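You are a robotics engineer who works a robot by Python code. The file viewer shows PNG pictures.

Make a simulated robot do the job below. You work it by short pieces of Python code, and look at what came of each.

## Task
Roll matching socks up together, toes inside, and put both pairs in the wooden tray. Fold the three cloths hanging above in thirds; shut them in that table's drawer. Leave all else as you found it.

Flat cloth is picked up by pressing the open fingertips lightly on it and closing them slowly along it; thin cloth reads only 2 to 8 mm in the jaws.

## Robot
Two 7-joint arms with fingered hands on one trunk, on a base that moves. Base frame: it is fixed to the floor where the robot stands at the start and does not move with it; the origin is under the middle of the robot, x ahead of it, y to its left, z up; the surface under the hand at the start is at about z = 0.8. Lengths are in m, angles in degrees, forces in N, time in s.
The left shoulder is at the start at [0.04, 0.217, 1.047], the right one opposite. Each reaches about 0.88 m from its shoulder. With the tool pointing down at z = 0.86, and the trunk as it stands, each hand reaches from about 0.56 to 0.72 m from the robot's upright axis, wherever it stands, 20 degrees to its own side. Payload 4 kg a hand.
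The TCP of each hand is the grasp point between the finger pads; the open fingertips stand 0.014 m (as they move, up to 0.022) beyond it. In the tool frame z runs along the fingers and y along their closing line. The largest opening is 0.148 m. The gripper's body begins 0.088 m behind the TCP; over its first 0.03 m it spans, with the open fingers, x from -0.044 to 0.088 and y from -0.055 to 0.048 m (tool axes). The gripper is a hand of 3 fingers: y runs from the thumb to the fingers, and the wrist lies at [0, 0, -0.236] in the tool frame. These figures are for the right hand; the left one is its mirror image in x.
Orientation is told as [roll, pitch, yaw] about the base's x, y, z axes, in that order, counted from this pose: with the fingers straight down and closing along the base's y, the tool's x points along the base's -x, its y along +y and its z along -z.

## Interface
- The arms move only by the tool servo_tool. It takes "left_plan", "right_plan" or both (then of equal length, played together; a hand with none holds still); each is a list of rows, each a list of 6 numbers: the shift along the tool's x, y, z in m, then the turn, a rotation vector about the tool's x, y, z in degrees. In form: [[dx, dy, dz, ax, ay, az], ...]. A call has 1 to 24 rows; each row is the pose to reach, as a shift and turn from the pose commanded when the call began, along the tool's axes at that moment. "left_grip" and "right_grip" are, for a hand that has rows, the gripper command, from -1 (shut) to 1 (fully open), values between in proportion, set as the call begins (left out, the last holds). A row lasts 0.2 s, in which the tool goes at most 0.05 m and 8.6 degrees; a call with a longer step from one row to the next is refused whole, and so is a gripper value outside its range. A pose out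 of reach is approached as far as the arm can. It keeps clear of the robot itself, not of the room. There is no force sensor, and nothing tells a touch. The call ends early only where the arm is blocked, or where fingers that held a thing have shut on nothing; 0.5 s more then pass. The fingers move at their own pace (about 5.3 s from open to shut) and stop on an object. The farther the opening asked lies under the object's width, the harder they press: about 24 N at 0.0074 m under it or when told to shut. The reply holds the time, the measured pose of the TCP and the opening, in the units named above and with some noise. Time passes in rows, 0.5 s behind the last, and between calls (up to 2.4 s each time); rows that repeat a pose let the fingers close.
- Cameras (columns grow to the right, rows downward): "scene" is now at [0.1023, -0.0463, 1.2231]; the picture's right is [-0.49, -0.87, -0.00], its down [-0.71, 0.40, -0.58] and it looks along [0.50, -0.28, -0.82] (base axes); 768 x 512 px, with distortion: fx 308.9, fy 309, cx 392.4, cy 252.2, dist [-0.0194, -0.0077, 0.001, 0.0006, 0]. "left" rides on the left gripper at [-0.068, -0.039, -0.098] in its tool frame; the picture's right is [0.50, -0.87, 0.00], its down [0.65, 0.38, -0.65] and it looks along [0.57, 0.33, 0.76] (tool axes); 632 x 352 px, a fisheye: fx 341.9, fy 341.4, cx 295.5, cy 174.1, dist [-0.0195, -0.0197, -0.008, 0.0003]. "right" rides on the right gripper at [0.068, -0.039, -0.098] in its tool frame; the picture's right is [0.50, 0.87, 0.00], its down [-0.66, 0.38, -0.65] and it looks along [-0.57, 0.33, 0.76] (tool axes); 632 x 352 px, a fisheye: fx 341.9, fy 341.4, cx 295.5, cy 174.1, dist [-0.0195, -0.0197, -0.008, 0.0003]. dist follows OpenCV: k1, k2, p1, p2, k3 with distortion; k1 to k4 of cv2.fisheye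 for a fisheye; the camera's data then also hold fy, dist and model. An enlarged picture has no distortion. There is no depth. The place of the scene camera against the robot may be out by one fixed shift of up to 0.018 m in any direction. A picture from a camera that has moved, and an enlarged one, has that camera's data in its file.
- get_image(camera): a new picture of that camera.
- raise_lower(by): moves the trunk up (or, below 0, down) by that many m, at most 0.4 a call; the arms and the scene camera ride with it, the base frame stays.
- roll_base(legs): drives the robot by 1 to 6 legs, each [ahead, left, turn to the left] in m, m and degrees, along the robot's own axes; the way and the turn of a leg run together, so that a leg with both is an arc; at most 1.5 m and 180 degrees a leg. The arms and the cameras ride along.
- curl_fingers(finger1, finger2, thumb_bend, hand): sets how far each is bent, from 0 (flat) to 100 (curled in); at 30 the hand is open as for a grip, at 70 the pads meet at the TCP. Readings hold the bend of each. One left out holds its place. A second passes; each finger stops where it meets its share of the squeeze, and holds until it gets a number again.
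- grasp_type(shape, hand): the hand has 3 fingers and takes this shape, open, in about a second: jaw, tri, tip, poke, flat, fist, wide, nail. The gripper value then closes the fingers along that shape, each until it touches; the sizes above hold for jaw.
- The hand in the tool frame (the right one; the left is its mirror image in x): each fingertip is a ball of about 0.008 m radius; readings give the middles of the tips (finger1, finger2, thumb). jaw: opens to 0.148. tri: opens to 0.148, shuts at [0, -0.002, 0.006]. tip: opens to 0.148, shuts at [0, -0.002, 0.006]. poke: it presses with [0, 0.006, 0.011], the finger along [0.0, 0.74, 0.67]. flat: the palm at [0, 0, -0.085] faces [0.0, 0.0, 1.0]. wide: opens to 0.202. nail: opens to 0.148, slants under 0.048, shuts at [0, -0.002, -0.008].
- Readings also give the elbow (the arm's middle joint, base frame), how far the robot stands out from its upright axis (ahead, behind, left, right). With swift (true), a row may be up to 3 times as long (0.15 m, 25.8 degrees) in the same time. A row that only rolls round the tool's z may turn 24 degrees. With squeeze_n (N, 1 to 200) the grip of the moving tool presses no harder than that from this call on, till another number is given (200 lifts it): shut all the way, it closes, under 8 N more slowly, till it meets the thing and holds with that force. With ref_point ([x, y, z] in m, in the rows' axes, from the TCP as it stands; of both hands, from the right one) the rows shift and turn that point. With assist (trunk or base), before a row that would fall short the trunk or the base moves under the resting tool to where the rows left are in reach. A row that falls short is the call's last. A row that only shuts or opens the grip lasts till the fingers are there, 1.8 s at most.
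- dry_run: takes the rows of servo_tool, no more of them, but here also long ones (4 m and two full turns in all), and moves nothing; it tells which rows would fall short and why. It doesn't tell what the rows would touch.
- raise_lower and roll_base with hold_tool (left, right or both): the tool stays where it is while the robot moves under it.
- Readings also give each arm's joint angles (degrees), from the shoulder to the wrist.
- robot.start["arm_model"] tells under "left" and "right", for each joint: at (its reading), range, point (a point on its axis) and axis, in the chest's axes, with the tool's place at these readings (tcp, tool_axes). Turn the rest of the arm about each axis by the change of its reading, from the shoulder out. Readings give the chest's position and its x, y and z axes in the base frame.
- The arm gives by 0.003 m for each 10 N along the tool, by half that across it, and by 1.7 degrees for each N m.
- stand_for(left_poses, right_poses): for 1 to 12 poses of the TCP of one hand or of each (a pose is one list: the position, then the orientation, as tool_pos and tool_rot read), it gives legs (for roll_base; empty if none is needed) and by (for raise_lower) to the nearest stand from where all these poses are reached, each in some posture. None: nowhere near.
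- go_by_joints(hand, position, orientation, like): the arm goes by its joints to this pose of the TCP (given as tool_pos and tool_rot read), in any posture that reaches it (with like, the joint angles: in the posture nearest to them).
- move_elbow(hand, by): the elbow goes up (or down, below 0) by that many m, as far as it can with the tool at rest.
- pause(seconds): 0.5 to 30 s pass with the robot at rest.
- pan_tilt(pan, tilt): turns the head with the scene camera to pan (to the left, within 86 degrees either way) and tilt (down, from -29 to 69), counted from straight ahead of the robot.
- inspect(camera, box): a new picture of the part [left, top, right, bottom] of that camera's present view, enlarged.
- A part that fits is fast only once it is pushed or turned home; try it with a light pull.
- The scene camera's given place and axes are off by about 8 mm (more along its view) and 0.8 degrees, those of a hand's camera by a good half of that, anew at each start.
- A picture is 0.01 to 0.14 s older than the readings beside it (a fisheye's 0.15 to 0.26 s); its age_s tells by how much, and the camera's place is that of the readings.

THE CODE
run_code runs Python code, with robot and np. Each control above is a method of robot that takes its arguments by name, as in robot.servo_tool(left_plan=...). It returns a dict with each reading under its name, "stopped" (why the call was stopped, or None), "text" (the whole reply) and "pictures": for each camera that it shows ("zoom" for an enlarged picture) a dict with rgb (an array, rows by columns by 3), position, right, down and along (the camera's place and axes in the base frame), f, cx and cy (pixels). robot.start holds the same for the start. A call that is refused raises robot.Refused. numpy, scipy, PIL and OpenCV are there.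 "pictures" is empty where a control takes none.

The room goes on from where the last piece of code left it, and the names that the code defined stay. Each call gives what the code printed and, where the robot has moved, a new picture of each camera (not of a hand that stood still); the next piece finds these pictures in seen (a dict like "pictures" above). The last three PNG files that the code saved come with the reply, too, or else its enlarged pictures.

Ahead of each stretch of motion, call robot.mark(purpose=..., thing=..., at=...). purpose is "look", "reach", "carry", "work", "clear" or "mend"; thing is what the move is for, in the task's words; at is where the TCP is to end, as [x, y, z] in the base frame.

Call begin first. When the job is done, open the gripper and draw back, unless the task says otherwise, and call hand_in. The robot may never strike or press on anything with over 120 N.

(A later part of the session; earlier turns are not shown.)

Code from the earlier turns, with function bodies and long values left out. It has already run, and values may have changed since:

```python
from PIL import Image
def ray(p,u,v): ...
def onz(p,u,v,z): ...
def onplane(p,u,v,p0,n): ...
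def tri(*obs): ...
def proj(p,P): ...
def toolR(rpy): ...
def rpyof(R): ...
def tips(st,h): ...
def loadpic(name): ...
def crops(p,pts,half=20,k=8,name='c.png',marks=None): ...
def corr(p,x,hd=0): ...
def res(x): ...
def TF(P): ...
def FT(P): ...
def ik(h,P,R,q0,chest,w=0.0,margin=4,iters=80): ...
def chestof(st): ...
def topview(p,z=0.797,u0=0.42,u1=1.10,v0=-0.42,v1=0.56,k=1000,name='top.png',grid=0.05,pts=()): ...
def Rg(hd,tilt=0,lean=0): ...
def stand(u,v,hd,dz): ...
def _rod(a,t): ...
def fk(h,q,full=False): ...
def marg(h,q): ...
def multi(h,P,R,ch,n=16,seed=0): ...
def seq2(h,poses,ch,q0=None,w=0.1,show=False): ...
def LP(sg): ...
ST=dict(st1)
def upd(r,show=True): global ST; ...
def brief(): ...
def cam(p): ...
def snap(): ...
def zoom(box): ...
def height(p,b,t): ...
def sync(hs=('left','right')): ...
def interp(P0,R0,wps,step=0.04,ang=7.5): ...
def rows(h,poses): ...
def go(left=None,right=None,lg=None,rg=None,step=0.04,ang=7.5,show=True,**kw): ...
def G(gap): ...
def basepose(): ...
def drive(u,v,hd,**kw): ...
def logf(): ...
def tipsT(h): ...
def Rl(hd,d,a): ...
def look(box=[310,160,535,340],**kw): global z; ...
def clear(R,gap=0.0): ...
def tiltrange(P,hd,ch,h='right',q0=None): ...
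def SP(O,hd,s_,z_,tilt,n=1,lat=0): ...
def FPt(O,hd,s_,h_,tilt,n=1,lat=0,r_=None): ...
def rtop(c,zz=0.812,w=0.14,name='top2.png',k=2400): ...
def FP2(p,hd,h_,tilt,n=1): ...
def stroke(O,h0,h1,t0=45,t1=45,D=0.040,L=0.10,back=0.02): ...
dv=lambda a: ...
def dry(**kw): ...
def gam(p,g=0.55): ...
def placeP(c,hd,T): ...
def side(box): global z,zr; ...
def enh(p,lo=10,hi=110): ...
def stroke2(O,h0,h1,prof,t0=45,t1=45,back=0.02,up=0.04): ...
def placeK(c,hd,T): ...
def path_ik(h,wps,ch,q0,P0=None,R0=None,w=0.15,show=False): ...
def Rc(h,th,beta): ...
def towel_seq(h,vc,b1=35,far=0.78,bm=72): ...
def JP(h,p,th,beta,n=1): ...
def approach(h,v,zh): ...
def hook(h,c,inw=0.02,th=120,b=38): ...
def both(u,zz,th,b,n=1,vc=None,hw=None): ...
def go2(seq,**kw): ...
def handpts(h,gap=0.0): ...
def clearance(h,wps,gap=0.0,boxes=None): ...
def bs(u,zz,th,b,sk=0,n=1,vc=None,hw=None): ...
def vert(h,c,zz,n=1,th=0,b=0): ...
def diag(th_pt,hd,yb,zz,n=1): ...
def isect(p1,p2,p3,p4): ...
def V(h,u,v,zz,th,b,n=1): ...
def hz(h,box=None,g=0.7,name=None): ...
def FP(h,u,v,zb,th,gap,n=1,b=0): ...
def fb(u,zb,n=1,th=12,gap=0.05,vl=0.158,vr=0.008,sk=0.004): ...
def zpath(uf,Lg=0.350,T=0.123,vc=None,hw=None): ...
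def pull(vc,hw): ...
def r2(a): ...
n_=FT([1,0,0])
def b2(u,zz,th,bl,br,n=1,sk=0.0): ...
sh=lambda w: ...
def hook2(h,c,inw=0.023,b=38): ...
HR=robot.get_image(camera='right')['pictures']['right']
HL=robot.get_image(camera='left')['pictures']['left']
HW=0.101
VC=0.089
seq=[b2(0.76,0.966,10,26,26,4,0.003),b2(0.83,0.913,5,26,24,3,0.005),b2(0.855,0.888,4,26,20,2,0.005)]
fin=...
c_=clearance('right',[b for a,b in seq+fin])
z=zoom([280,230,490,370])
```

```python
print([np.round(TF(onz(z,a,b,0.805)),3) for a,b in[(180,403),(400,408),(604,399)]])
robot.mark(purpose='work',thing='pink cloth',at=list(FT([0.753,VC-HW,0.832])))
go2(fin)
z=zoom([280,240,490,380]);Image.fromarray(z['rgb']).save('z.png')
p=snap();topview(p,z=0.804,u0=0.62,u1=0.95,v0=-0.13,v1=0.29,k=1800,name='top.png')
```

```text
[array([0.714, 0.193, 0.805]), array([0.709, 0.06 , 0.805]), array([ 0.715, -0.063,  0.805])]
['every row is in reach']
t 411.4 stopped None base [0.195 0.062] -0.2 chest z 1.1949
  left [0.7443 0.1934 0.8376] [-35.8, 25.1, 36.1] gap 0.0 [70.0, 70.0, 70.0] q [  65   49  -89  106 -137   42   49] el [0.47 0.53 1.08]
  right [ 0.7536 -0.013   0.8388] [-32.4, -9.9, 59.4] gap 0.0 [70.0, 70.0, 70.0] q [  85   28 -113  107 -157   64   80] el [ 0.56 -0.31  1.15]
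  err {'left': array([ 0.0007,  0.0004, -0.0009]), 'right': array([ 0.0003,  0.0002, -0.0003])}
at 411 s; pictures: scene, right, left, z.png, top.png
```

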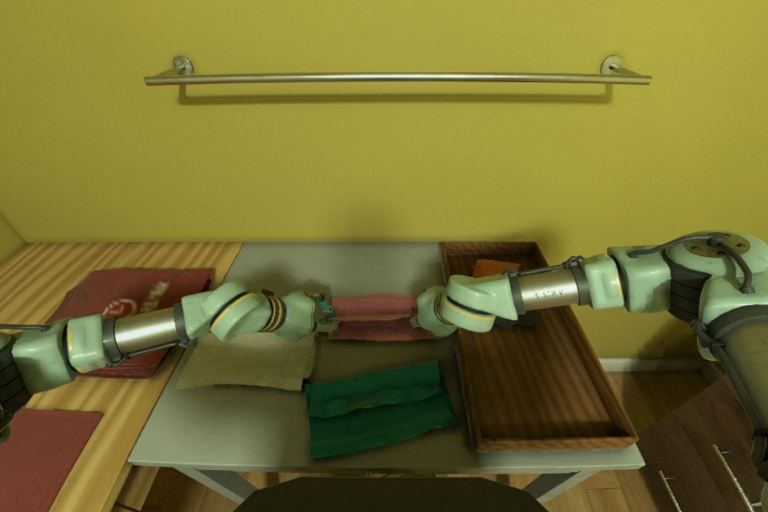

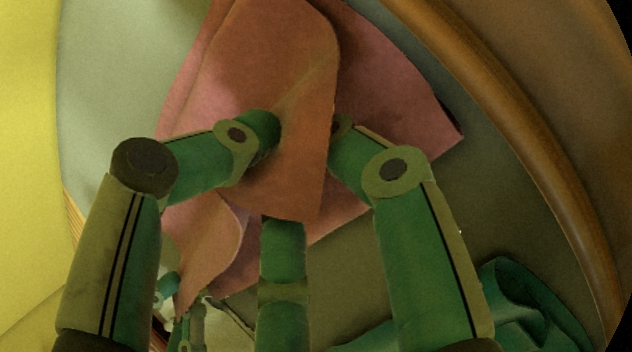

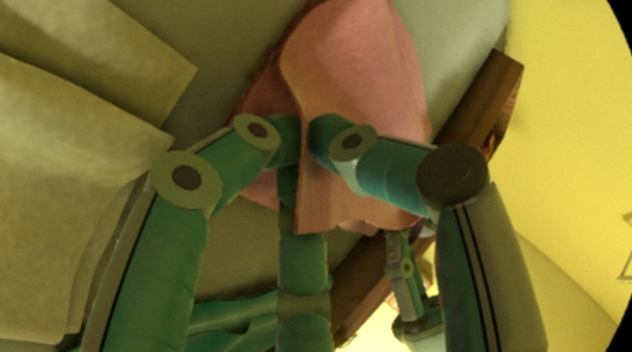

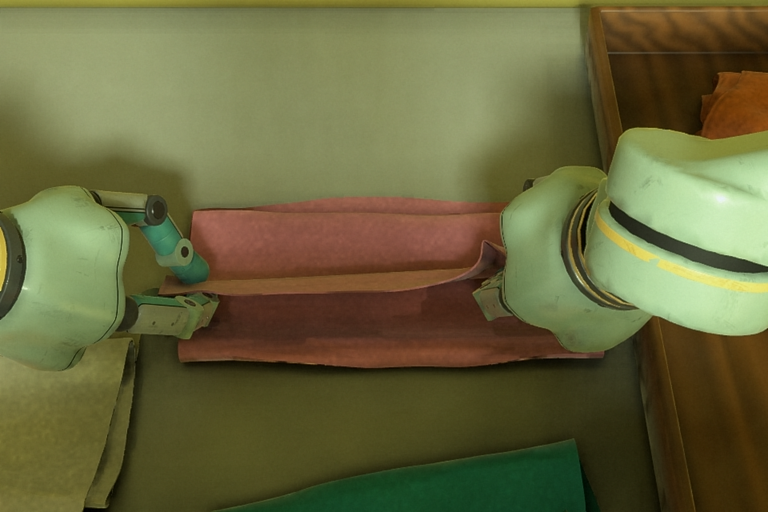

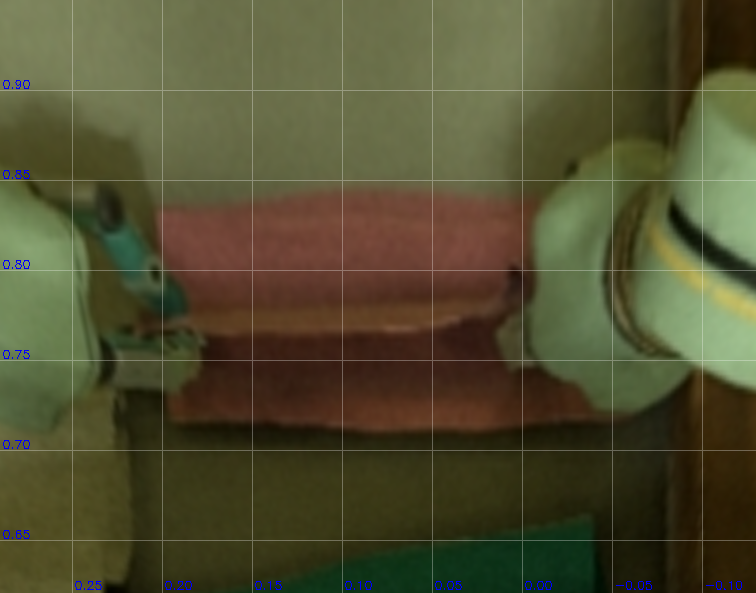

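```python
seq=[b2(0.742,0.834,31,30,12,4,0.005),b2(0.722,0.842,28,30,12,2,0.005),b2(0.70,0.86,22,30,14,2,0.005)]
up=(JP('left',[0.67,0.25,0.95],12,34,3),JP('right',[0.67,-0.06,0.95],12,28,3))
c_=clearance('right',[b for a,b in seq+[up]],0.022);print(c_);assert c_['tray']>0.003
robot.mark(purpose='clear',thing='pink cloth',at=list(FT([0.67,-0.06,0.95])))
go2(seq+[up],lg=G(0.022),rg=G(0.022))
z=zoom([280,270,490,410]);Image.fromarray(z['rgb']).save('z.png')
p=snap();topview(gam(p,0.75),z=0.804,u0=0.44,u1=0.95,v0=-0.13,v1=0.53,k=1300,name='top.png')
```

```text
{'table': 0.019, 'tray': 0.005, 'shirts': 0.492}
['every row is in reach']
t 414.7 stopped None base [0.195 0.062] -0.2 chest z 1.1955
  left [0.6736 0.2533 0.9551] [-14.3, 33.3, 45.0] gap 0.0226 [64.0, 64.0, 64.0] q [ 81  62 -87 113 -98  63  25] el [0.43 0.58 1.17]
  right [ 0.6731 -0.0628  0.9555] [-13.7, -27.4, 59.3] gap 0.0222 [64.0, 64.0, 64.0] q [  96   49 -105  117 -106   57   49] el [ 0.49 -0.41  1.22]
  err {'left': array([ 0.0007, -0.0001, -0.0006]), 'right': array([ 0.0003,  0.0001, -0.0005])}
at 415 s; pictures: scene, right, left, z.png, top.png
```

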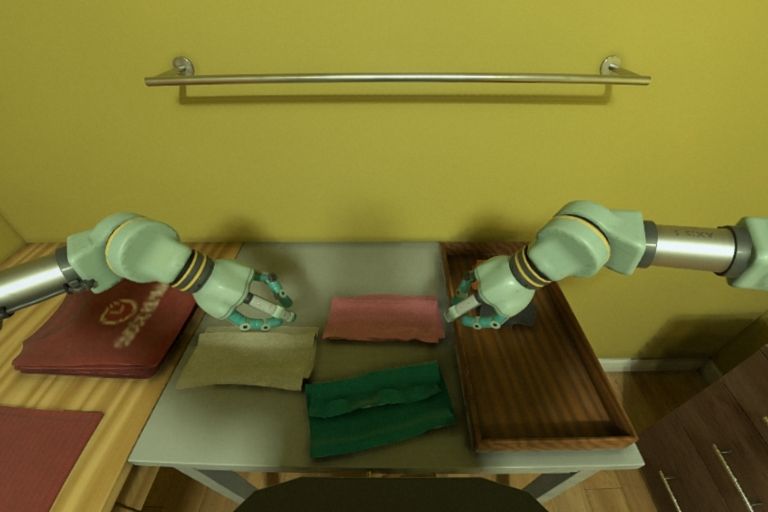

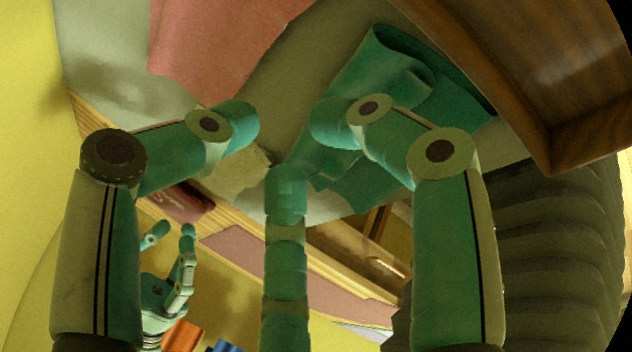

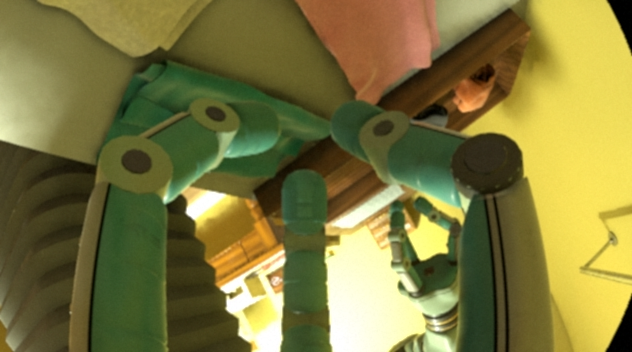

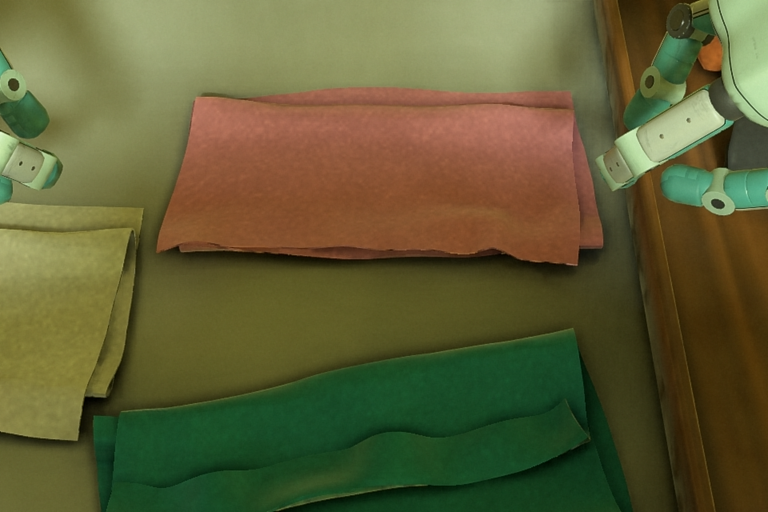

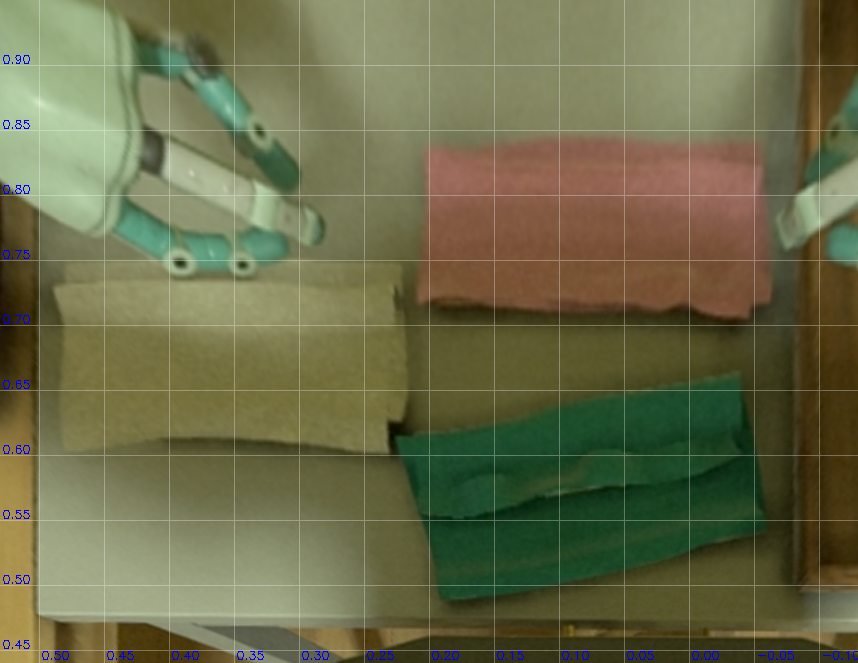

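```python
import os,glob
fs=sorted(glob.glob('*.png'));print(len(fs),fs[:12],os.getcwd())
for bu,bv,dz in((-0.10,0.22,0.05),(-0.10,0.22,0.0),(-0.10,0.16,0.05),(-0.07,0.22,0.05),(-0.07,0.22,0.12),(-0.13,0.10,0.05)):
    ch=stand(bu,bv,0,dz);o=[]
    for th,b in((70,15),(70,30),(80,15),(80,30),(65,40)):
        m1,q,el=path_ik('right',[V('right',0.36,-0.02,0.86,45,35),V('right',0.40,0.02,0.735,th,b),V('right',0.475,0.04,0.717,th,b)],ch,ST['right_joint angles'],w=0.05)
        m2,q2,el2=path_ik('right',[V('right',0.225,0.04,0.717,th,b)],ch,q,w=0.05)
        o.append((m1,m2))
    print(bu,bv,dz,o)
```

```text
18 ['c.png', 'h.png', 's0.png', 'top.png', 'top0.png', 'top1.png', 'top2.png', 'w1.png', 'w2.png', 'w3.png', 'w4.png', 'z.png'] /workdir/runs/start0
-0.1 0.22 0.05 [(-68, 2), (2, 13), (-32, 12), (2, 21), (4, 17)]
-0.1 0.22 0.0 [(-237, -114), (-7, 4), (-195, 4), (-5, 10), (3, 8)]
-0.1 0.16 0.05 [(-276, -285), (-11, 7), (-302, 5), (-18, 19), (2, 12)]
-0.07 0.22 0.05 [(-115, 3), (-5, 12), (-171, 11), (-11, 19), (2, 15)]
-0.07 0.22 0.12 [(-16, 9), (2, 22), (-22, 22), (2, 28), (2, 29)]
-0.13 0.1 0.05 [(-328, -165), (-43, 2), (-356, -179), (-49, 14), (-6, 4)]
at 415 s; pictures: none, as the robot has not moved
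```

```python
ch=stand(-0.09,0.21,0,0.10)
path_ik('right',[V('right',0.36,-0.02,0.86,45,38),V('right',0.40,0.02,0.735,75,32),V('right',0.475,0.04,0.717,75,28),V('right',0.225,0.04,0.717,75,30)],ch,ST['right_joint angles'],w=0.05,show=True)
print()
path_ik('right',[V('right',0.36,-0.02,0.86,45,38),V('right',0.40,0.02,0.735,75,32),V('right',0.475,0.04,0.717,75,28),V('right',0.225,0.04,0.717,75,30)],ch,ST['right_joint angles'],w=0.3,show=True)
```

```text
[0.38 0.05 0.89] [  90   59 -105  124 -118   47   50] 20 [ 0.16 -0.3   1.14]
    [0.37 0.02 0.88] [  81   69 -103  127 -128   34   49] 17 [ 0.1  -0.33  1.12]
    [ 0.36 -0.02  0.86] [  69   76 -100  125 -135   16   49] 19 [ 0.05 -0.35  1.1 ]
    [ 0.37 -0.01  0.82] [  27   69  -61  121 -162   18   56] 2 [ 0.03 -0.34  1.01]
    [0.39 0.01 0.78] [   6   54  -38  114 -161   14   35] 3 [-0.01 -0.29  0.92]
    [0.4  0.02 0.74] [   0   42  -33  102 -157    2   19] 7 [-0.03 -0.24  0.87]
    [0.44 0.03 0.73] [   6   37  -34   96 -151    4   11] 13 [ 0.   -0.21  0.85]
    [0.48 0.04 0.72] [  10   32  -35   89 -146    5    4] 18 [ 0.03 -0.19  0.84]
    [0.42 0.04 0.72] [   1   32  -29   98 -144    7   -3] 20 [-0.02 -0.19  0.83]
    [0.38 0.04 0.72] [  -8   32  -24  104 -142    7   -9] 22 [-0.07 -0.19  0.83]
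    [0.32 0.04 0.72] [ -17   33  -21  110 -139    5  -14] 25 [-0.12 -0.19  0.84]
    [0.27 0.04 0.72] [ -25   34  -20  114 -135    1  -18] 29 [-0.16 -0.2   0.86]
    [0.22 0.04 0.72] [ -33   36  -21  117 -131   -5  -21] 27 [-0.19 -0.21  0.88]

    [0.38 0.05 0.89] [  85   60  -99  124 -119   50   48] 20 [ 0.16 -0.3   1.13]
    [0.37 0.02 0.88] [  72   69  -91  127 -126   38   44] 17 [ 0.1  -0.34  1.1 ]
    [ 0.36 -0.02  0.86] [  55   76  -83  125 -127   19   38] 19 [ 0.04 -0.35  1.09]
    [ 0.37 -0.01  0.82] [  19   66  -49  121 -150   21   40] 14 [ 0.02 -0.33  1.  ]
    [0.39 0.01 0.78] [   0   49  -29  114 -141   19    9] 23 [-0.03 -0.27  0.9 ]
    [0.4  0.02 0.74] [  -1   41  -31  102 -124    3  -15] 40 [-0.03 -0.23  0.86]
    [0.44 0.03 0.73] [   3   34  -28   96 -117    8  -29] 47 [-0.01 -0.2   0.84]
    [0.48 0.04 0.72] [   7   27  -25   89 -115   12  -36] 49 [ 0.01 -0.16  0.82]
    [0.42 0.04 0.72] [  -2   26  -18   98 -118   16  -40] 46 [-0.04 -0.15  0.81]
    [0.38 0.04 0.72] [ -11   25  -15  104 -117   17  -45] 40 [-0.09 -0.15  0.81]
    [0.32 0.04 0.72] [ -19   26  -13  110 -112   14  -49] 34 [-0.13 -0.16  0.83]
    [0.27 0.04 0.72] [ -26   31  -16  114 -101    6  -56] 30 [-0.17 -0.19  0.85]
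    [0.22 0.04 0.72] [-28  44 -32 117 -96 -17 -47] 27 [-0.16 -0.25  0.89]
at 415 s; pictures: none, as the robot has not moved
```

```python
def stages(vc0,vc1,ustart):
    B=lambda u,zz,th,b,vc: both(u,zz,th,b,vc=vc,hw=0.1)
    return [[B(ustart,0.87,40,25,vc0),B(ustart,0.815,40,25,vc0)],[B(0.49,0.815,25,32,vc0)],[B(0.44,0.85,45,42,vc0),B(0.43,0.78,68,42,vc0),B(0.467,0.795,70,42,vc0)],[B(0.49,0.86,45,40,vc0),B(0.46,0.93,20,36,vc0)],[B(0.44,0.80,5,20,vc1)],[B(0.335,0.71,10,20,vc1)]]
for dz in(0.0,0.05,0.10):
    ch=stand(-0.09,-0.12,0,dz)
    m1,q,el=path_ik('left',[V('left',0.38,0.08,0.86,45,42),V('left',0.40,0.06,0.735,75,36),V('left',0.475,0.04,0.717,75,30)],ch,ST['left_joint angles'],w=0.2)
    m2,q2,el2=path_ik('left',[V('left',0.225,0.04,0.717,75,30)],ch,q,w=0.2)
    print('dz',dz,'pull',m1,m2)
    for bu in(-0.03,-0.07):
        ch=stand(bu,0.02,0,dz);out=[]
        for i,h in enumerate(('left','right')):
            q=ST[h+'_joint angles'];o=[]
            for s in stages(0.07,-0.09,0.755):
                m,q,el=path_ik(h,[x[i] for x in s],ch,q,w=0.2);o.append(m)
            out.append(o)
        print('   ',bu,out)
```

```text
dz 0.0 pull 9 5
    -0.03 [[38, 30, 9, 18, 28, 16], [35, 30, -18, 5, 28, 12]]
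    -0.07 [[-9, -578, -667, 9, 38, 24], [-12, -532, -674, 6, 38, 19]]
dz 0.05 pull 14 15
    -0.03 [[39, 32, 11, 22, 28, 12], [35, 32, -13, 6, 27, 16]]
    -0.07 [[-16, -636, -675, -264, -148, -118], [-19, -579, -654, 8, 37, 24]]
dz 0.1 pull 22 26
    -0.03 [[32, 35, 14, 26, 28, 8], [30, 29, 2, 9, 29, 22]]
    -0.07 [[-28, -699, -675, -584, 30, 15], [-33, -668, -651, 9, 38, 29]]
at 415 s; pictures: none, as the robot has not moved
```

```python
robot.mark(purpose='reach',thing='drawer handle',at=list(FT([0.40,0.06,0.74])))
drive(-0.085,-0.12,0)
upd(robot.raise_lower(by=-0.05));sync()
D1=zoom([230,250,470,410]);Image.fromarray(gam(D1,0.7)['rgb']).save('z.png')
```

```text
t 417.7 stopped None base [-0.089 -0.125] 0.1 chest z 1.1955
  left [0.3919 0.0697 0.9546] [-14.3, 33.3, 45.3] gap 0.0226 [64.0, 64.0, 64.0] q [ 81  62 -87 113 -98  63  25] el [0.15 0.4  1.17]
  right [ 0.3921 -0.246   0.955 ] [-13.6, -27.4, 59.5] gap 0.0222 [64.0, 64.0, 64.0] q [  96   49 -105  117 -106   57   49] el [ 0.21 -0.6   1.22]
t 419.0 stopped None base [-0.089 -0.125] 0.1 chest z 1.1438
  left [0.3917 0.0691 0.906 ] [-14.4, 33.3, 45.2] gap 0.0226 [64.0, 64.0, 64.0] q [ 82  62 -88 113 -97  63  25] el [0.15 0.4  1.12]
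  right [ 0.3917 -0.2456  0.906 ] [-13.7, -27.4, 59.5] gap 0.0222 [64.0, 64.0, 64.0] q [  96   49 -104  117 -106   57   49] el [ 0.21 -0.6   1.16]
at 419 s; pictures: scene, right, left, z.png
```

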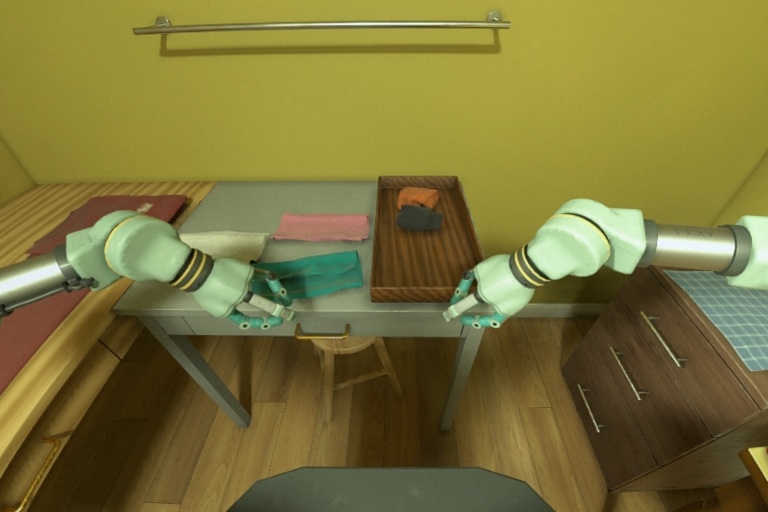

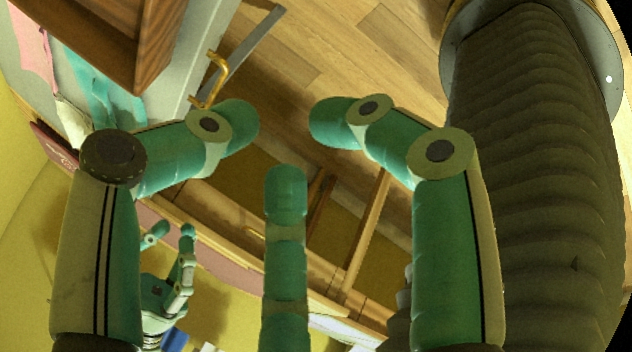

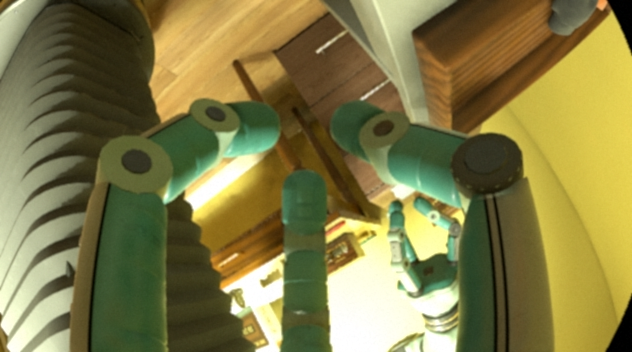

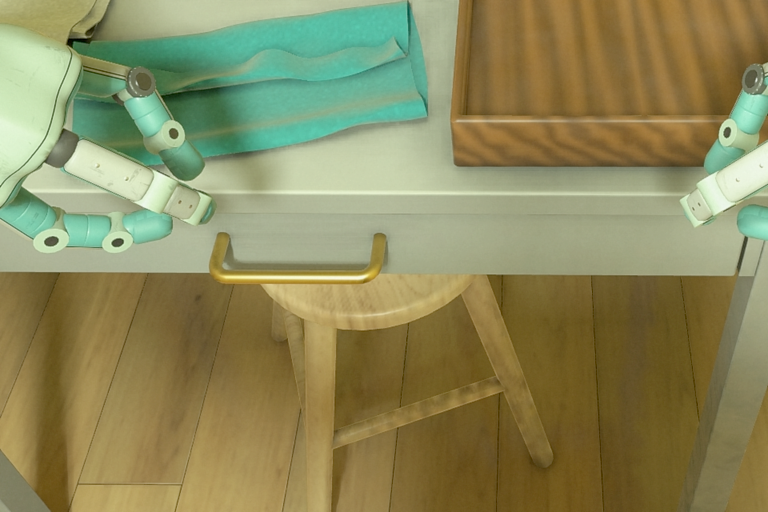

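```python
DR=hz('right',[150,10,270,130],0.8)
D2=zoom([275,300,375,367]);Image.fromarray(gam(D2,0.7)['rgb']).save('z.png')
D3=zoom([100,270,300,403]);Image.fromarray(gam(D3,0.7)['rgb']).save('z0.png')
```

```text
at 419 s; pictures: zr.png, z.png, z0.png
```

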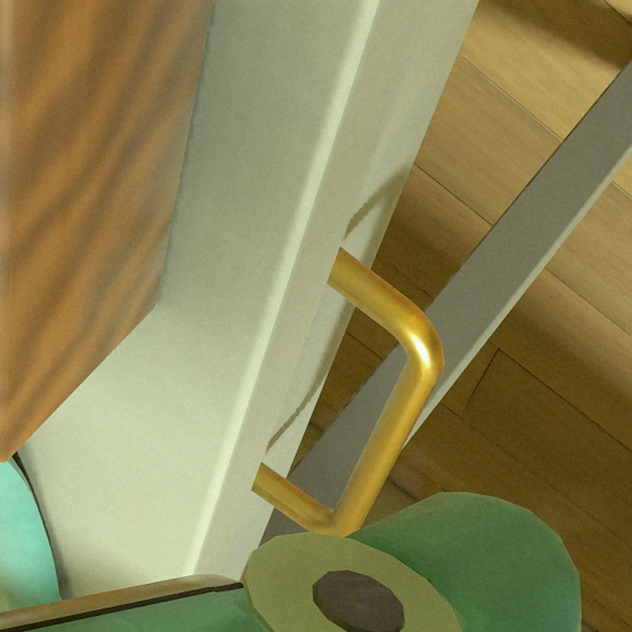

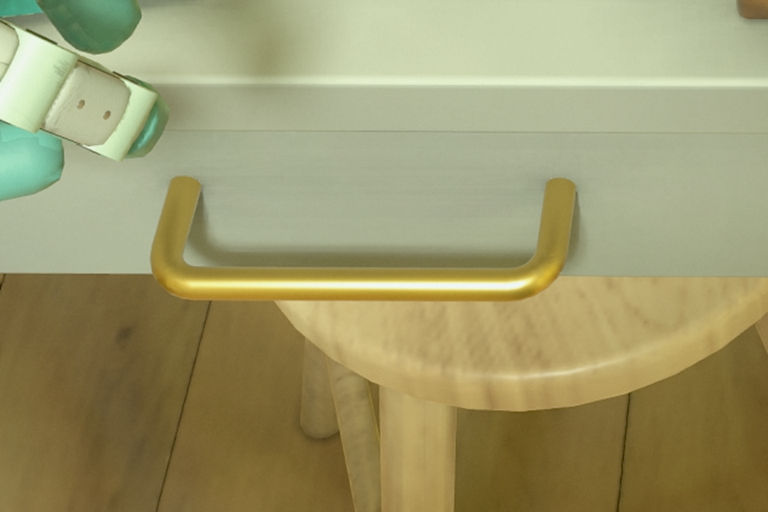

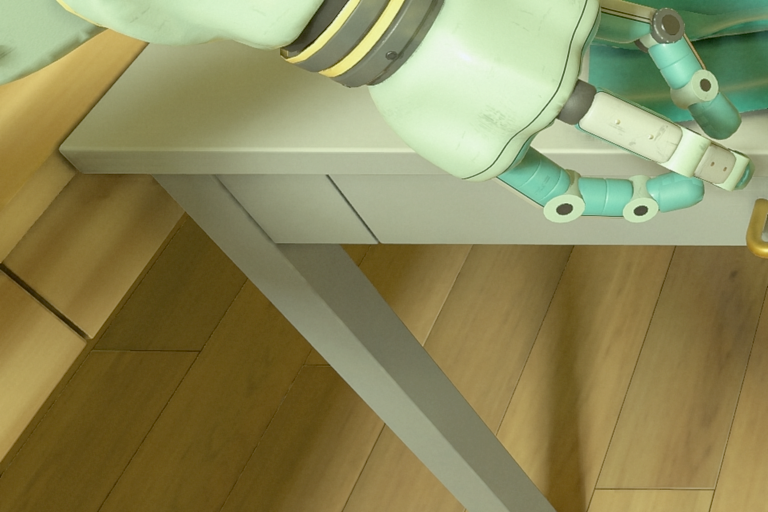

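```python
for nm,obs in(('bendR',[(DR,422,352),(D2,543,275)]),('bendL',[(DR,333,527),(D2,172,275)])):
    x,e=tri(*obs);print(nm,np.round(TF(x),4),e)
def line_v(p1,a,p2,b):
    """line along v seen at pixel a in p1 and b in p2 -> (u,z)"""
    A=[];y=[]
    for p_,px in((p1,a),(p2,b)):
        o,d=ray(p_,*px);o=TF(o);d=TF(d);nrm=np.array([d[2],-d[0]]);A.append(nrm);y.append(nrm@o[[0,2]])
    return np.round(np.linalg.solve(A,y),4)
print('bar',line_v(DR,(388,440),D2,(360,284)))
print('table top edge',line_v(DR,(300,200),D2,(400,81)),'lower edge',line_v(DR,(357,200),D2,(400,131)),'drawer bottom',line_v(DR,(400,200),D2,(680,276)))
for zz in(0.715,0.72): print([np.round(TF(onz(D2,a,b,zz)),4) for a,b in((185,187),(560,189),(360,284))])
print([np.round(TF(onplane(D3,a,b,n_*0.5,n_)),3) for a,b in((380,244),(328,175))],np.round(TF(onplane(D1,738,275,n_*0.5,n_)),3))
print(np.round(TF(onz(D2,400,81,0.8)),4))
```

```text
bendR [ 0.4616 -0.0205  0.7241] [0.0031, 0.0031]
bendL [0.4643 0.0947 0.7203] [0.003, 0.003]
bar [0.465  0.7089]
table top edge [0.4847 0.7853] lower edge [0.4806 0.7664] drawer bottom [0.5017 0.6568]
[array([0.497 , 0.0987, 0.715 ]), array([ 0.4959, -0.0219,  0.715 ]), array([0.461 , 0.0362, 0.715 ])]
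[array([0.4934, 0.0969, 0.72  ]), array([ 0.4924, -0.0228,  0.72  ]), array([0.4578, 0.0349, 0.72  ])]
[array([0.5  , 0.378, 0.664]), array([0.5  , 0.378, 0.743])] [ 0.5   -0.306  0.657]
[0.4733 0.0135 0.8   ]
at 419 s; pictures: none, as the robot has not moved
```

```python
W=[V('left',0.365,0.075,0.85,42,44,3),V('left',0.375,0.06,0.765,70,40,4),V('left',0.40,0.045,0.722,84,30,3),V('left',0.428,0.038,0.713,84,26,2)]
t=dry(left=W+[V('left',0.47,0.038,0.713,84,26),V('left',0.22,0.038,0.713,84,26)])
TB={'top':([0.476,-0.368,0.766],[1.06,0.51,0.80]),'front':([0.497,-0.36,0.655],[1.0,0.5,0.77])}
print(clearance('left',W+[V('left',0.47,0.038,0.713,84,26)],0.034,TB))
if 'every row' in t:
    go(left=W,lg=G(0.034))
    DL=hz('left',[130,0,490,300],0.8)
    D2=zoom([265,290,385,370]);Image.fromarray(gam(D2,0.7)['rgb']).save('z.png')
```

```text
['every row is in reach']
{'table': -0.13, 'top': 0.005, 'front': 0.006}
t 422.5 stopped None base [-0.089 -0.125] 0.1 chest z 1.146
  left [0.4271 0.038  0.7124] [-84.7, 2.7, 27.1] gap 0.0338 [61.0, 61.0, 61.0] q [  -1   28  -28   93 -150   -7    0] el [-0.03  0.25  0.82]
  right [ 0.3915 -0.246   0.9055] [-13.7, -27.4, 59.5] gap 0.0222 [64.0, 64.0, 64.0] q [  95   49 -104  117 -106   57   49] el [ 0.21 -0.6   1.16]
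  err {'left': array([-0.0009,  0.    , -0.0006])}
at 422 s; pictures: scene, left, zl.png, z.png
```

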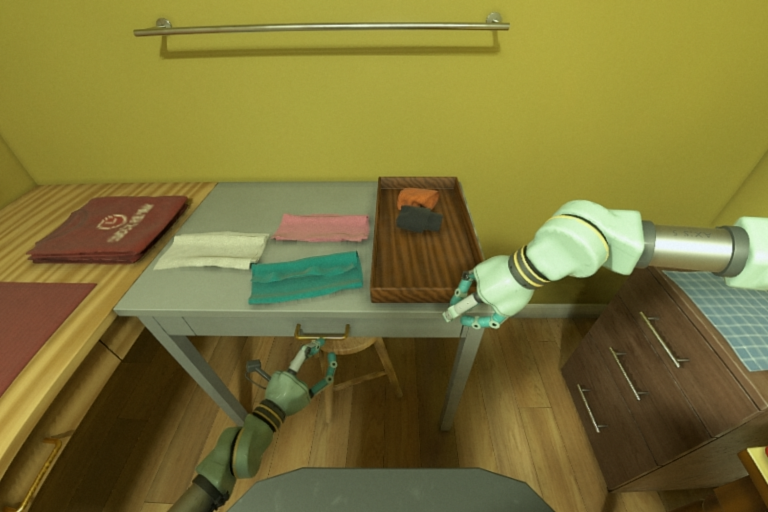

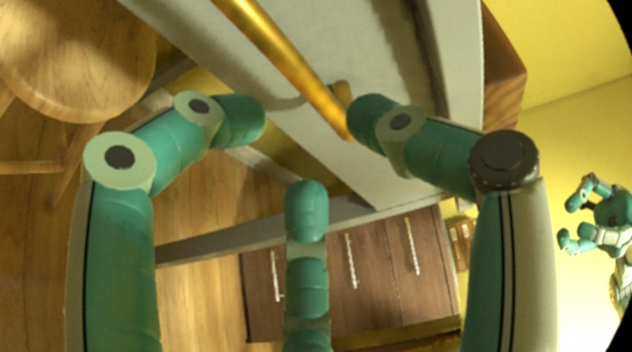

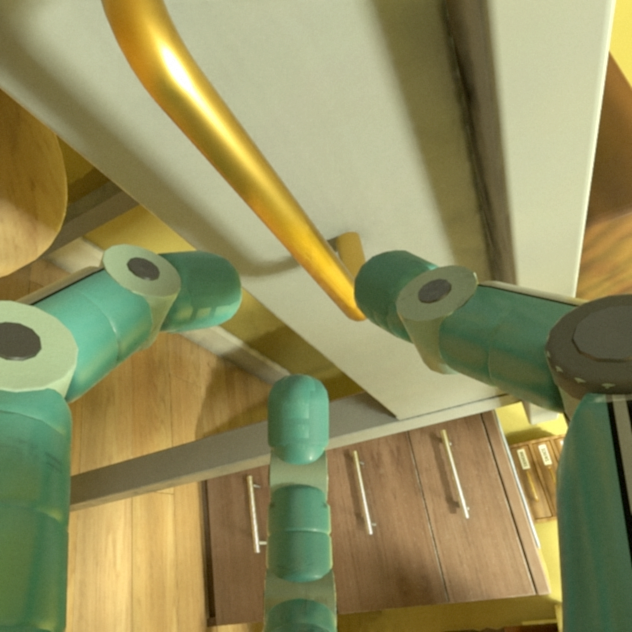

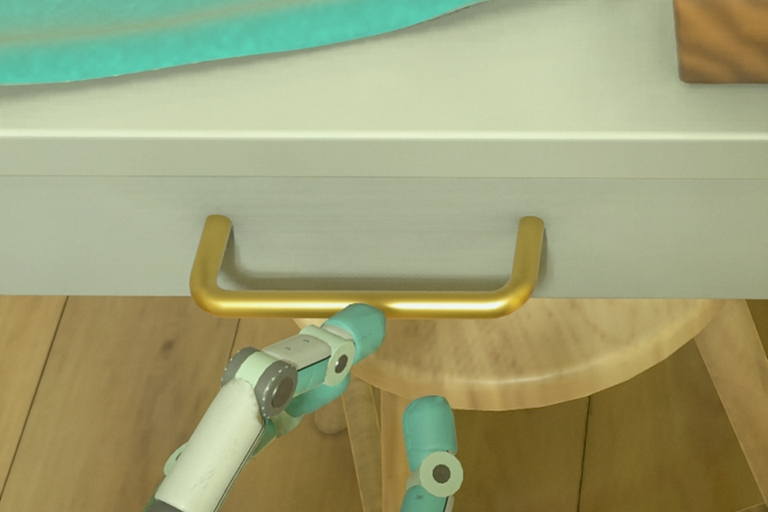

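```python
print('bar',line_v(DL,(240,165),D2,(450,305)),line_v(DL,(240,165),DR,(388,440)))
print('edge',line_v(DL,(604,100),D2,(450,135)),'lower',line_v(DL,(495,100),D2,(450,178)),'bottom',line_v(DL,(100,170),D2,(600,298)))
print(np.round(tipsT('left'),4),np.round(proj(D2,tips(ST,'left'))))
```

```text
bar [0.4554 0.7232] [0.463 0.72 ]
edge [0.4703 0.8038] lower [0.4707 0.7789] bottom [0.492  0.6714]
[[0.4414 0.055  0.6991]
 [0.4223 0.0154 0.7003]
 [0.4353 0.0361 0.737 ]] [[311. 375.]
 [410. 421.]
 [343. 332.]]
at 422 s; pictures: none, as the robot has not moved
```

```python
go(left=[V('left',0.44,0.038,0.7195,84,24,2),V('left',0.468,0.038,0.7195,84,24,3)],show=False)
go(left=[(None,None,1)],lg=-1)
robot.mark(purpose='work',thing='drawer',at=list(FT([0.22,0.038,0.7195])))
go(left=[V('left',0.45,0.038,0.7195,84,24,3),V('left',0.405,0.038,0.7195,84,24,3)])
D2=zoom([170,280,490,430]);Image.fromarray(gam(D2,0.7)['rgb']).save('z.png')
```

```text
t 426.8 stopped None base [-0.089 -0.125] 0.1 chest z 1.146
  left [0.4675 0.0383 0.7175] [-84.3, 2.5, 29.1] gap 0.0 [70.0, 69.0, 70.0] q [   4   25  -27   89 -149   -4   -2] el [-0.    0.23  0.81]
  right [ 0.3918 -0.2463  0.9053] [-13.7, -27.4, 59.5] gap 0.0222 [64.0, 64.0, 64.0] q [  95   49 -104  117 -106   57   49] el [ 0.21 -0.6   1.16]
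  err {'left': array([-0.0005,  0.0003, -0.002 ])}
t 428.4 stopped None base [-0.089 -0.125] 0.1 chest z 1.146
  left [0.4115 0.0383 0.7182] [-84.4, 2.4, 29.3] gap 0.0 [71.0, 70.0, 70.0] q [  -6   25  -23   98 -150   -3   -6] el [-0.06  0.24  0.81]
  right [ 0.3923 -0.2463  0.9051] [-13.6, -27.4, 59.5] gap 0.0222 [64.0, 64.0, 64.0] q [  96   49 -104  117 -106   57   49] el [ 0.21 -0.6   1.16]
  err {'left': array([ 0.0065,  0.0003, -0.0013])}
at 428 s; pictures: scene, left, z.png
```

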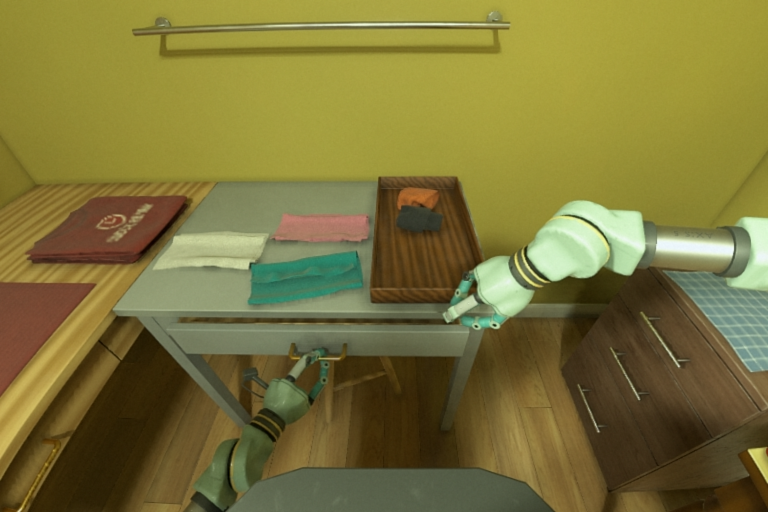

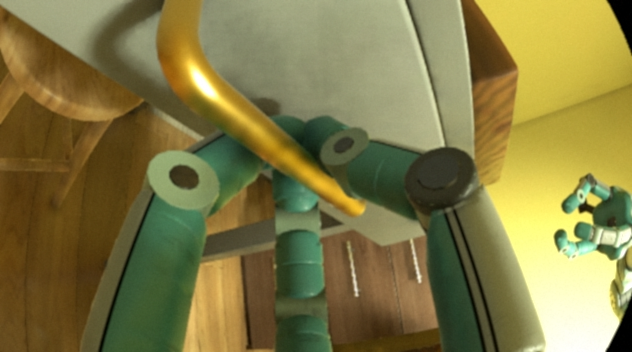

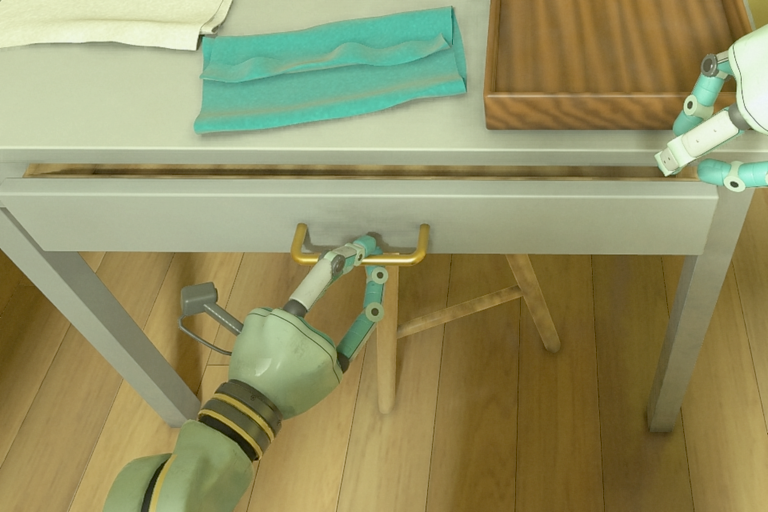

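```python
go(left=[V('left',0.30,0.038,0.7195,84,26,6)])
D2=zoom([130,290,490,470]);Image.fromarray(gam(D2,0.7)['rgb']).save('z.png')
```

```text
t 430.1 stopped None base [-0.089 -0.125] 0.1 chest z 1.1459
  left [0.3072 0.0388 0.7186] [-84.8, 2.4, 27.4] gap 0.0 [71.0, 70.0, 70.0] q [ -21   30  -23  108 -137  -11  -17] el [-0.14  0.26  0.84]
  right [ 0.3923 -0.2461  0.905 ] [-13.6, -27.4, 59.5] gap 0.0222 [64.0, 64.0, 64.0] q [  95   49 -104  117 -106   57   49] el [ 0.21 -0.6   1.16]
  err {'left': array([ 0.0072,  0.0008, -0.0009])}
at 430 s; pictures: scene, left, z.png
```

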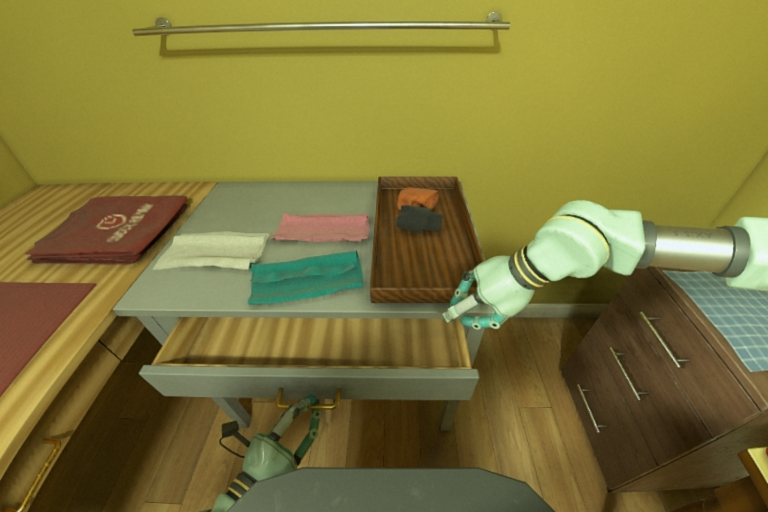

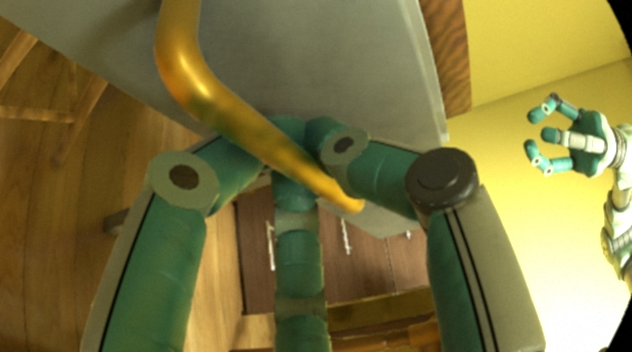

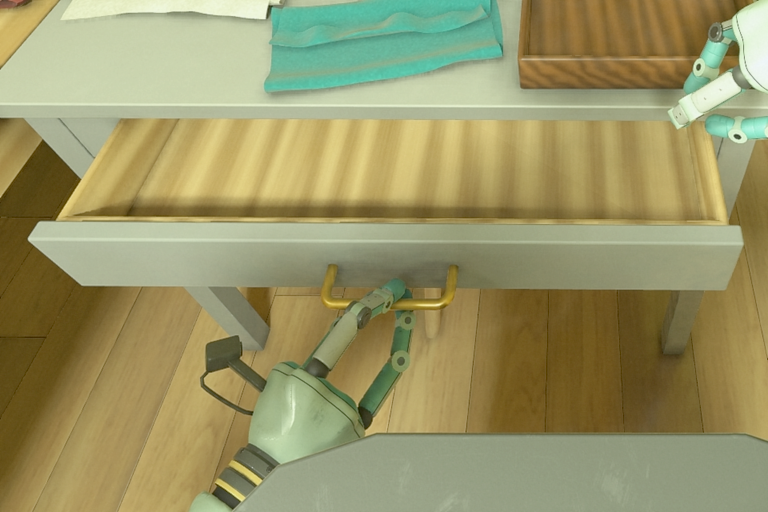

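```python
out=[V('left',0.175,0.05,0.7195,84,34,2),V('left',0.16,0.10,0.76,75,46,3),V('left',0.20,0.16,0.86,55,50,4),V('left',0.30,0.14,0.92,30,44,4)]
t=dry(left=[V('left',0.255,0.038,0.7195,84,28),V('left',0.205,0.038,0.7195,84,30)]+out)
if 'every row' in t:
    go(left=[V('left',0.25,0.038,0.7195,84,28,4)],show=False);print(np.round(TF(ST['left_tool_pos']),4))
    go(left=[V('left',0.225,0.038,0.7195,84,29,3)],show=False);print(np.round(TF(ST['left_tool_pos']),4))
    go(left=[V('left',0.203,0.038,0.7195,84,30,3)])
    D2=zoom([100,290,510,490]);Image.fromarray(gam(D2,0.7)['rgb']).save('z.png')
```

```text
['every row is in reach']
[0.257  0.0389 0.7189]
[0.2319 0.039  0.7189]
t 433.6 stopped None base [-0.089 -0.125] 0.1 chest z 1.1459
  left [0.2098 0.0391 0.719 ] [-84.9, 3.0, 23.3] gap 0.0 [71.0, 70.0, 70.0] q [ -33   38  -27  112 -136  -24  -14] el [-0.19  0.3   0.88]
  right [ 0.3923 -0.2461  0.905 ] [-13.6, -27.4, 59.5] gap 0.0222 [64.0, 64.0, 64.0] q [  95   49 -104  117 -106   57   49] el [ 0.21 -0.6   1.16]
  err {'left': array([ 0.0068,  0.0011, -0.0005])}
at 434 s; pictures: scene, left, z.png
```

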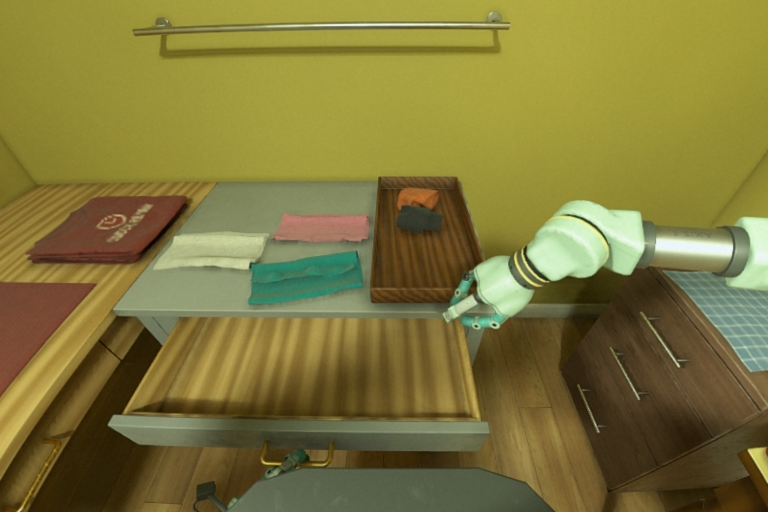

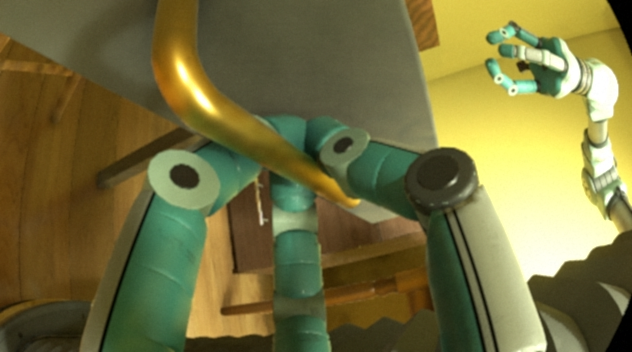

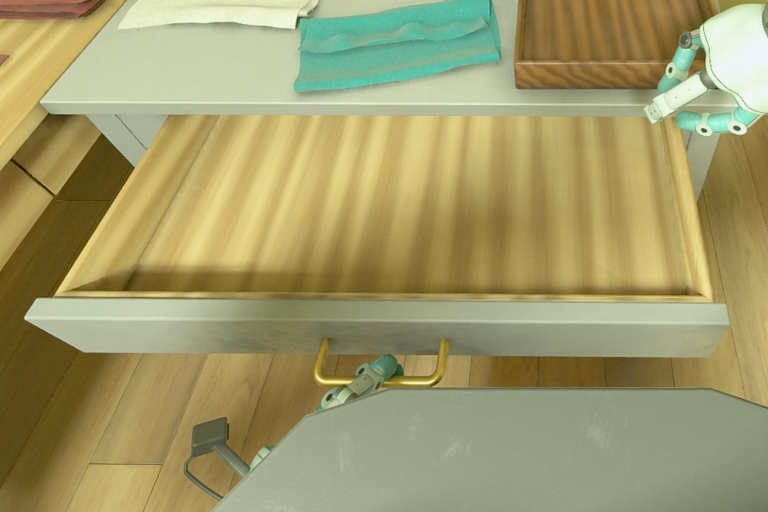

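```python
for zz in(0.75,0.76,0.77): print(zz,[np.round(TF(onz(D2,a,b,zz))[:2],3) for a,b in((25,316),(727,323),(37,298),(72,292),(180,117),(695,296),(665,120))])
vv=FT([0,1,0])
for vw in(0.345,0.355): print(vw,[np.round(TF(onplane(D2,a,b,vv*vw,vv)),3) for a,b in((128,280),(218,117))])
print(np.round(TF(onplane(D2,400,322,n_*0.241,n_)),3),np.round(TF(onplane(D2,600,357,n_*0.241,n_)),3))
robot.mark(purpose='clear',thing='drawer handle',at=list(FT([0.30,0.14,0.92])))
go(left=[V('left',0.208,0.038,0.7195,84,30,1)],lg=G(0.034),show=False)
go(left=[(None,None,1)],show=False) if ST['left_finger_gap']<0.025 else None
print(ST['left_finger_gap'])
go(left=out)
```

```text
0.75 [array([0.253, 0.392]), array([ 0.245, -0.3  ]), array([0.269, 0.392]), array([0.275, 0.36 ]), array([0.491, 0.359]), array([ 0.27 , -0.274]), array([ 0.484, -0.275])]
0.76 [array([0.249, 0.384]), array([ 0.242, -0.297]), array([0.266, 0.383]), array([0.271, 0.352]), array([0.484, 0.351]), array([ 0.266, -0.271]), array([ 0.477, -0.273])]
0.77 [array([0.246, 0.375]), array([ 0.239, -0.294]), array([0.262, 0.375]), array([0.267, 0.344]), array([0.476, 0.343]), array([ 0.263, -0.269]), array([ 0.47 , -0.271])]
0.345 [array([0.305, 0.345, 0.703]), array([0.526, 0.345, 0.702])]
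0.355 [array([0.31 , 0.355, 0.689]), array([0.536, 0.355, 0.689])]
[0.241 0.015 0.767] [ 0.241 -0.18   0.662]
0.0295
STOP None {'left': array([-0.1475, -0.006 , -0.2016])} time_s: 435.7
left_tool_pos: [0.1763, -0.0747, 0.7184]
left_tool_rot: [-84.8, 3.4, 20.5]
left_finger_gap: 0.0344
left_shape: jaw
left_bend: [61.0, 61.0, 61.0]
left_fingertips: [[-0.0213, 0.0132, 0.0061], [0.0215, 0.0124, 0.0062], [-0.0001, -0.0248, 0.0055]]
left_joint angles: [-34.4, 42.2, -30.1, 112.0, -135.8, -29.7, -9.9]
left_elbow: [0.047, 0.371, 0.9]
left hand out of reach, approached as far 
t 435.7 stopped None base [-0.089 -0.125] 0.1 chest z 1.146
  left [0.1858 0.0464 0.7184] [-84.8, 3.4, 20.5] gap 0.0344 [61.0, 61.0, 61.0] q [ -34   42  -30  112 -136  -30  -10] el [-0.19  0.32  0.9 ]
  right [ 0.3917 -0.246   0.9053] [-13.7, -27.4, 59.5] gap 0.0222 [64.0, 64.0, 64.0] q [  95   49 -104  116 -106   57   49] el [ 0.21 -0.6   1.16]
Traceback (most recent call last):
  File "code173", line 9, in <module>
    go(left=out)
    ~~^^^^^^^^^^
  File "code20", line 42, in go
    print('STOP',r['stopped'],err,r['text'][:400]);sync(list(PL));brief();raise RuntimeError('stopped')
                                                                          ^^^^^^^^^^^^^^^^^^^^^^^^^^^^^
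RuntimeError: stopped
at 436 s; pictures: scene, left
```

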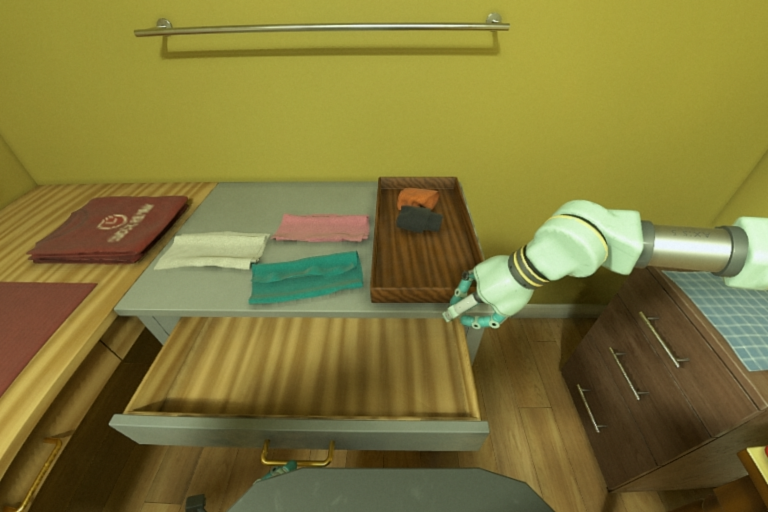

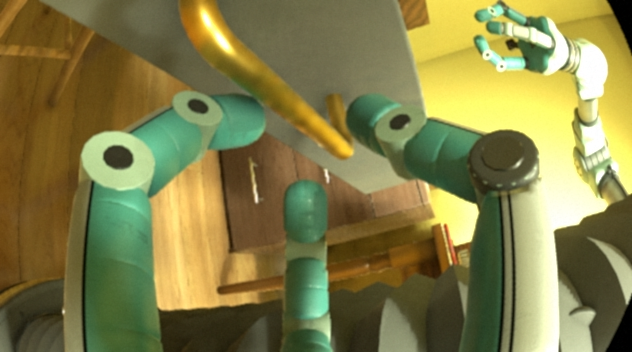

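```python
print([l for l in ST['text'].split('\n') if 'reach' in l])
out=[V('left',0.183,0.075,0.7155,84,34,2),V('left',0.172,0.125,0.716,82,38,2),V('left',0.18,0.18,0.78,70,46,3),V('left',0.21,0.19,0.86,52,50,3),V('left',0.31,0.14,0.92,30,44,4)]
DB={'front':([0.24,-0.305,0.66],[0.275,0.385,0.772]),'bar':([0.201,-0.025,0.714],[0.24,0.10,0.726]),'top':([0.473,-0.368,0.772],[1.06,0.51,0.80]),'wood':([-0.6,0.51,0.6],[1.06,1.2,0.80])}
print(clearance('left',out,0.034,DB))
if 'every row' in dry(left=out): go(left=out)
```

```text
["left hand out of reach, approached as far as the arm can: row 2 (row 2: the arm would meet the robot's body; short by 0.012 m and 1.0 degrees)"]
{'table': -0.129, 'front': 0.031, 'bar': 0.003, 'top': 0.182, 'wood': 0.099}
['every row is in reach']
t 439.1 stopped None base [-0.089 -0.125] 0.1 chest z 1.146
  left [0.3091 0.1409 0.9206] [-38.7, 36.8, 27.4] gap 0.0344 [61.0, 61.0, 61.0] q [ -39  137  -18  127 -101  -40   69] el [0.14 0.35 1.33]
  right [ 0.3913 -0.2459  0.9055] [-13.7, -27.4, 59.5] gap 0.0222 [64.0, 64.0, 64.0] q [  95   49 -104  117 -106   57   49] el [ 0.21 -0.6   1.16]
  err {'left': array([-0.0009,  0.0009,  0.0006])}
at 439 s; pictures: scene, left
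```

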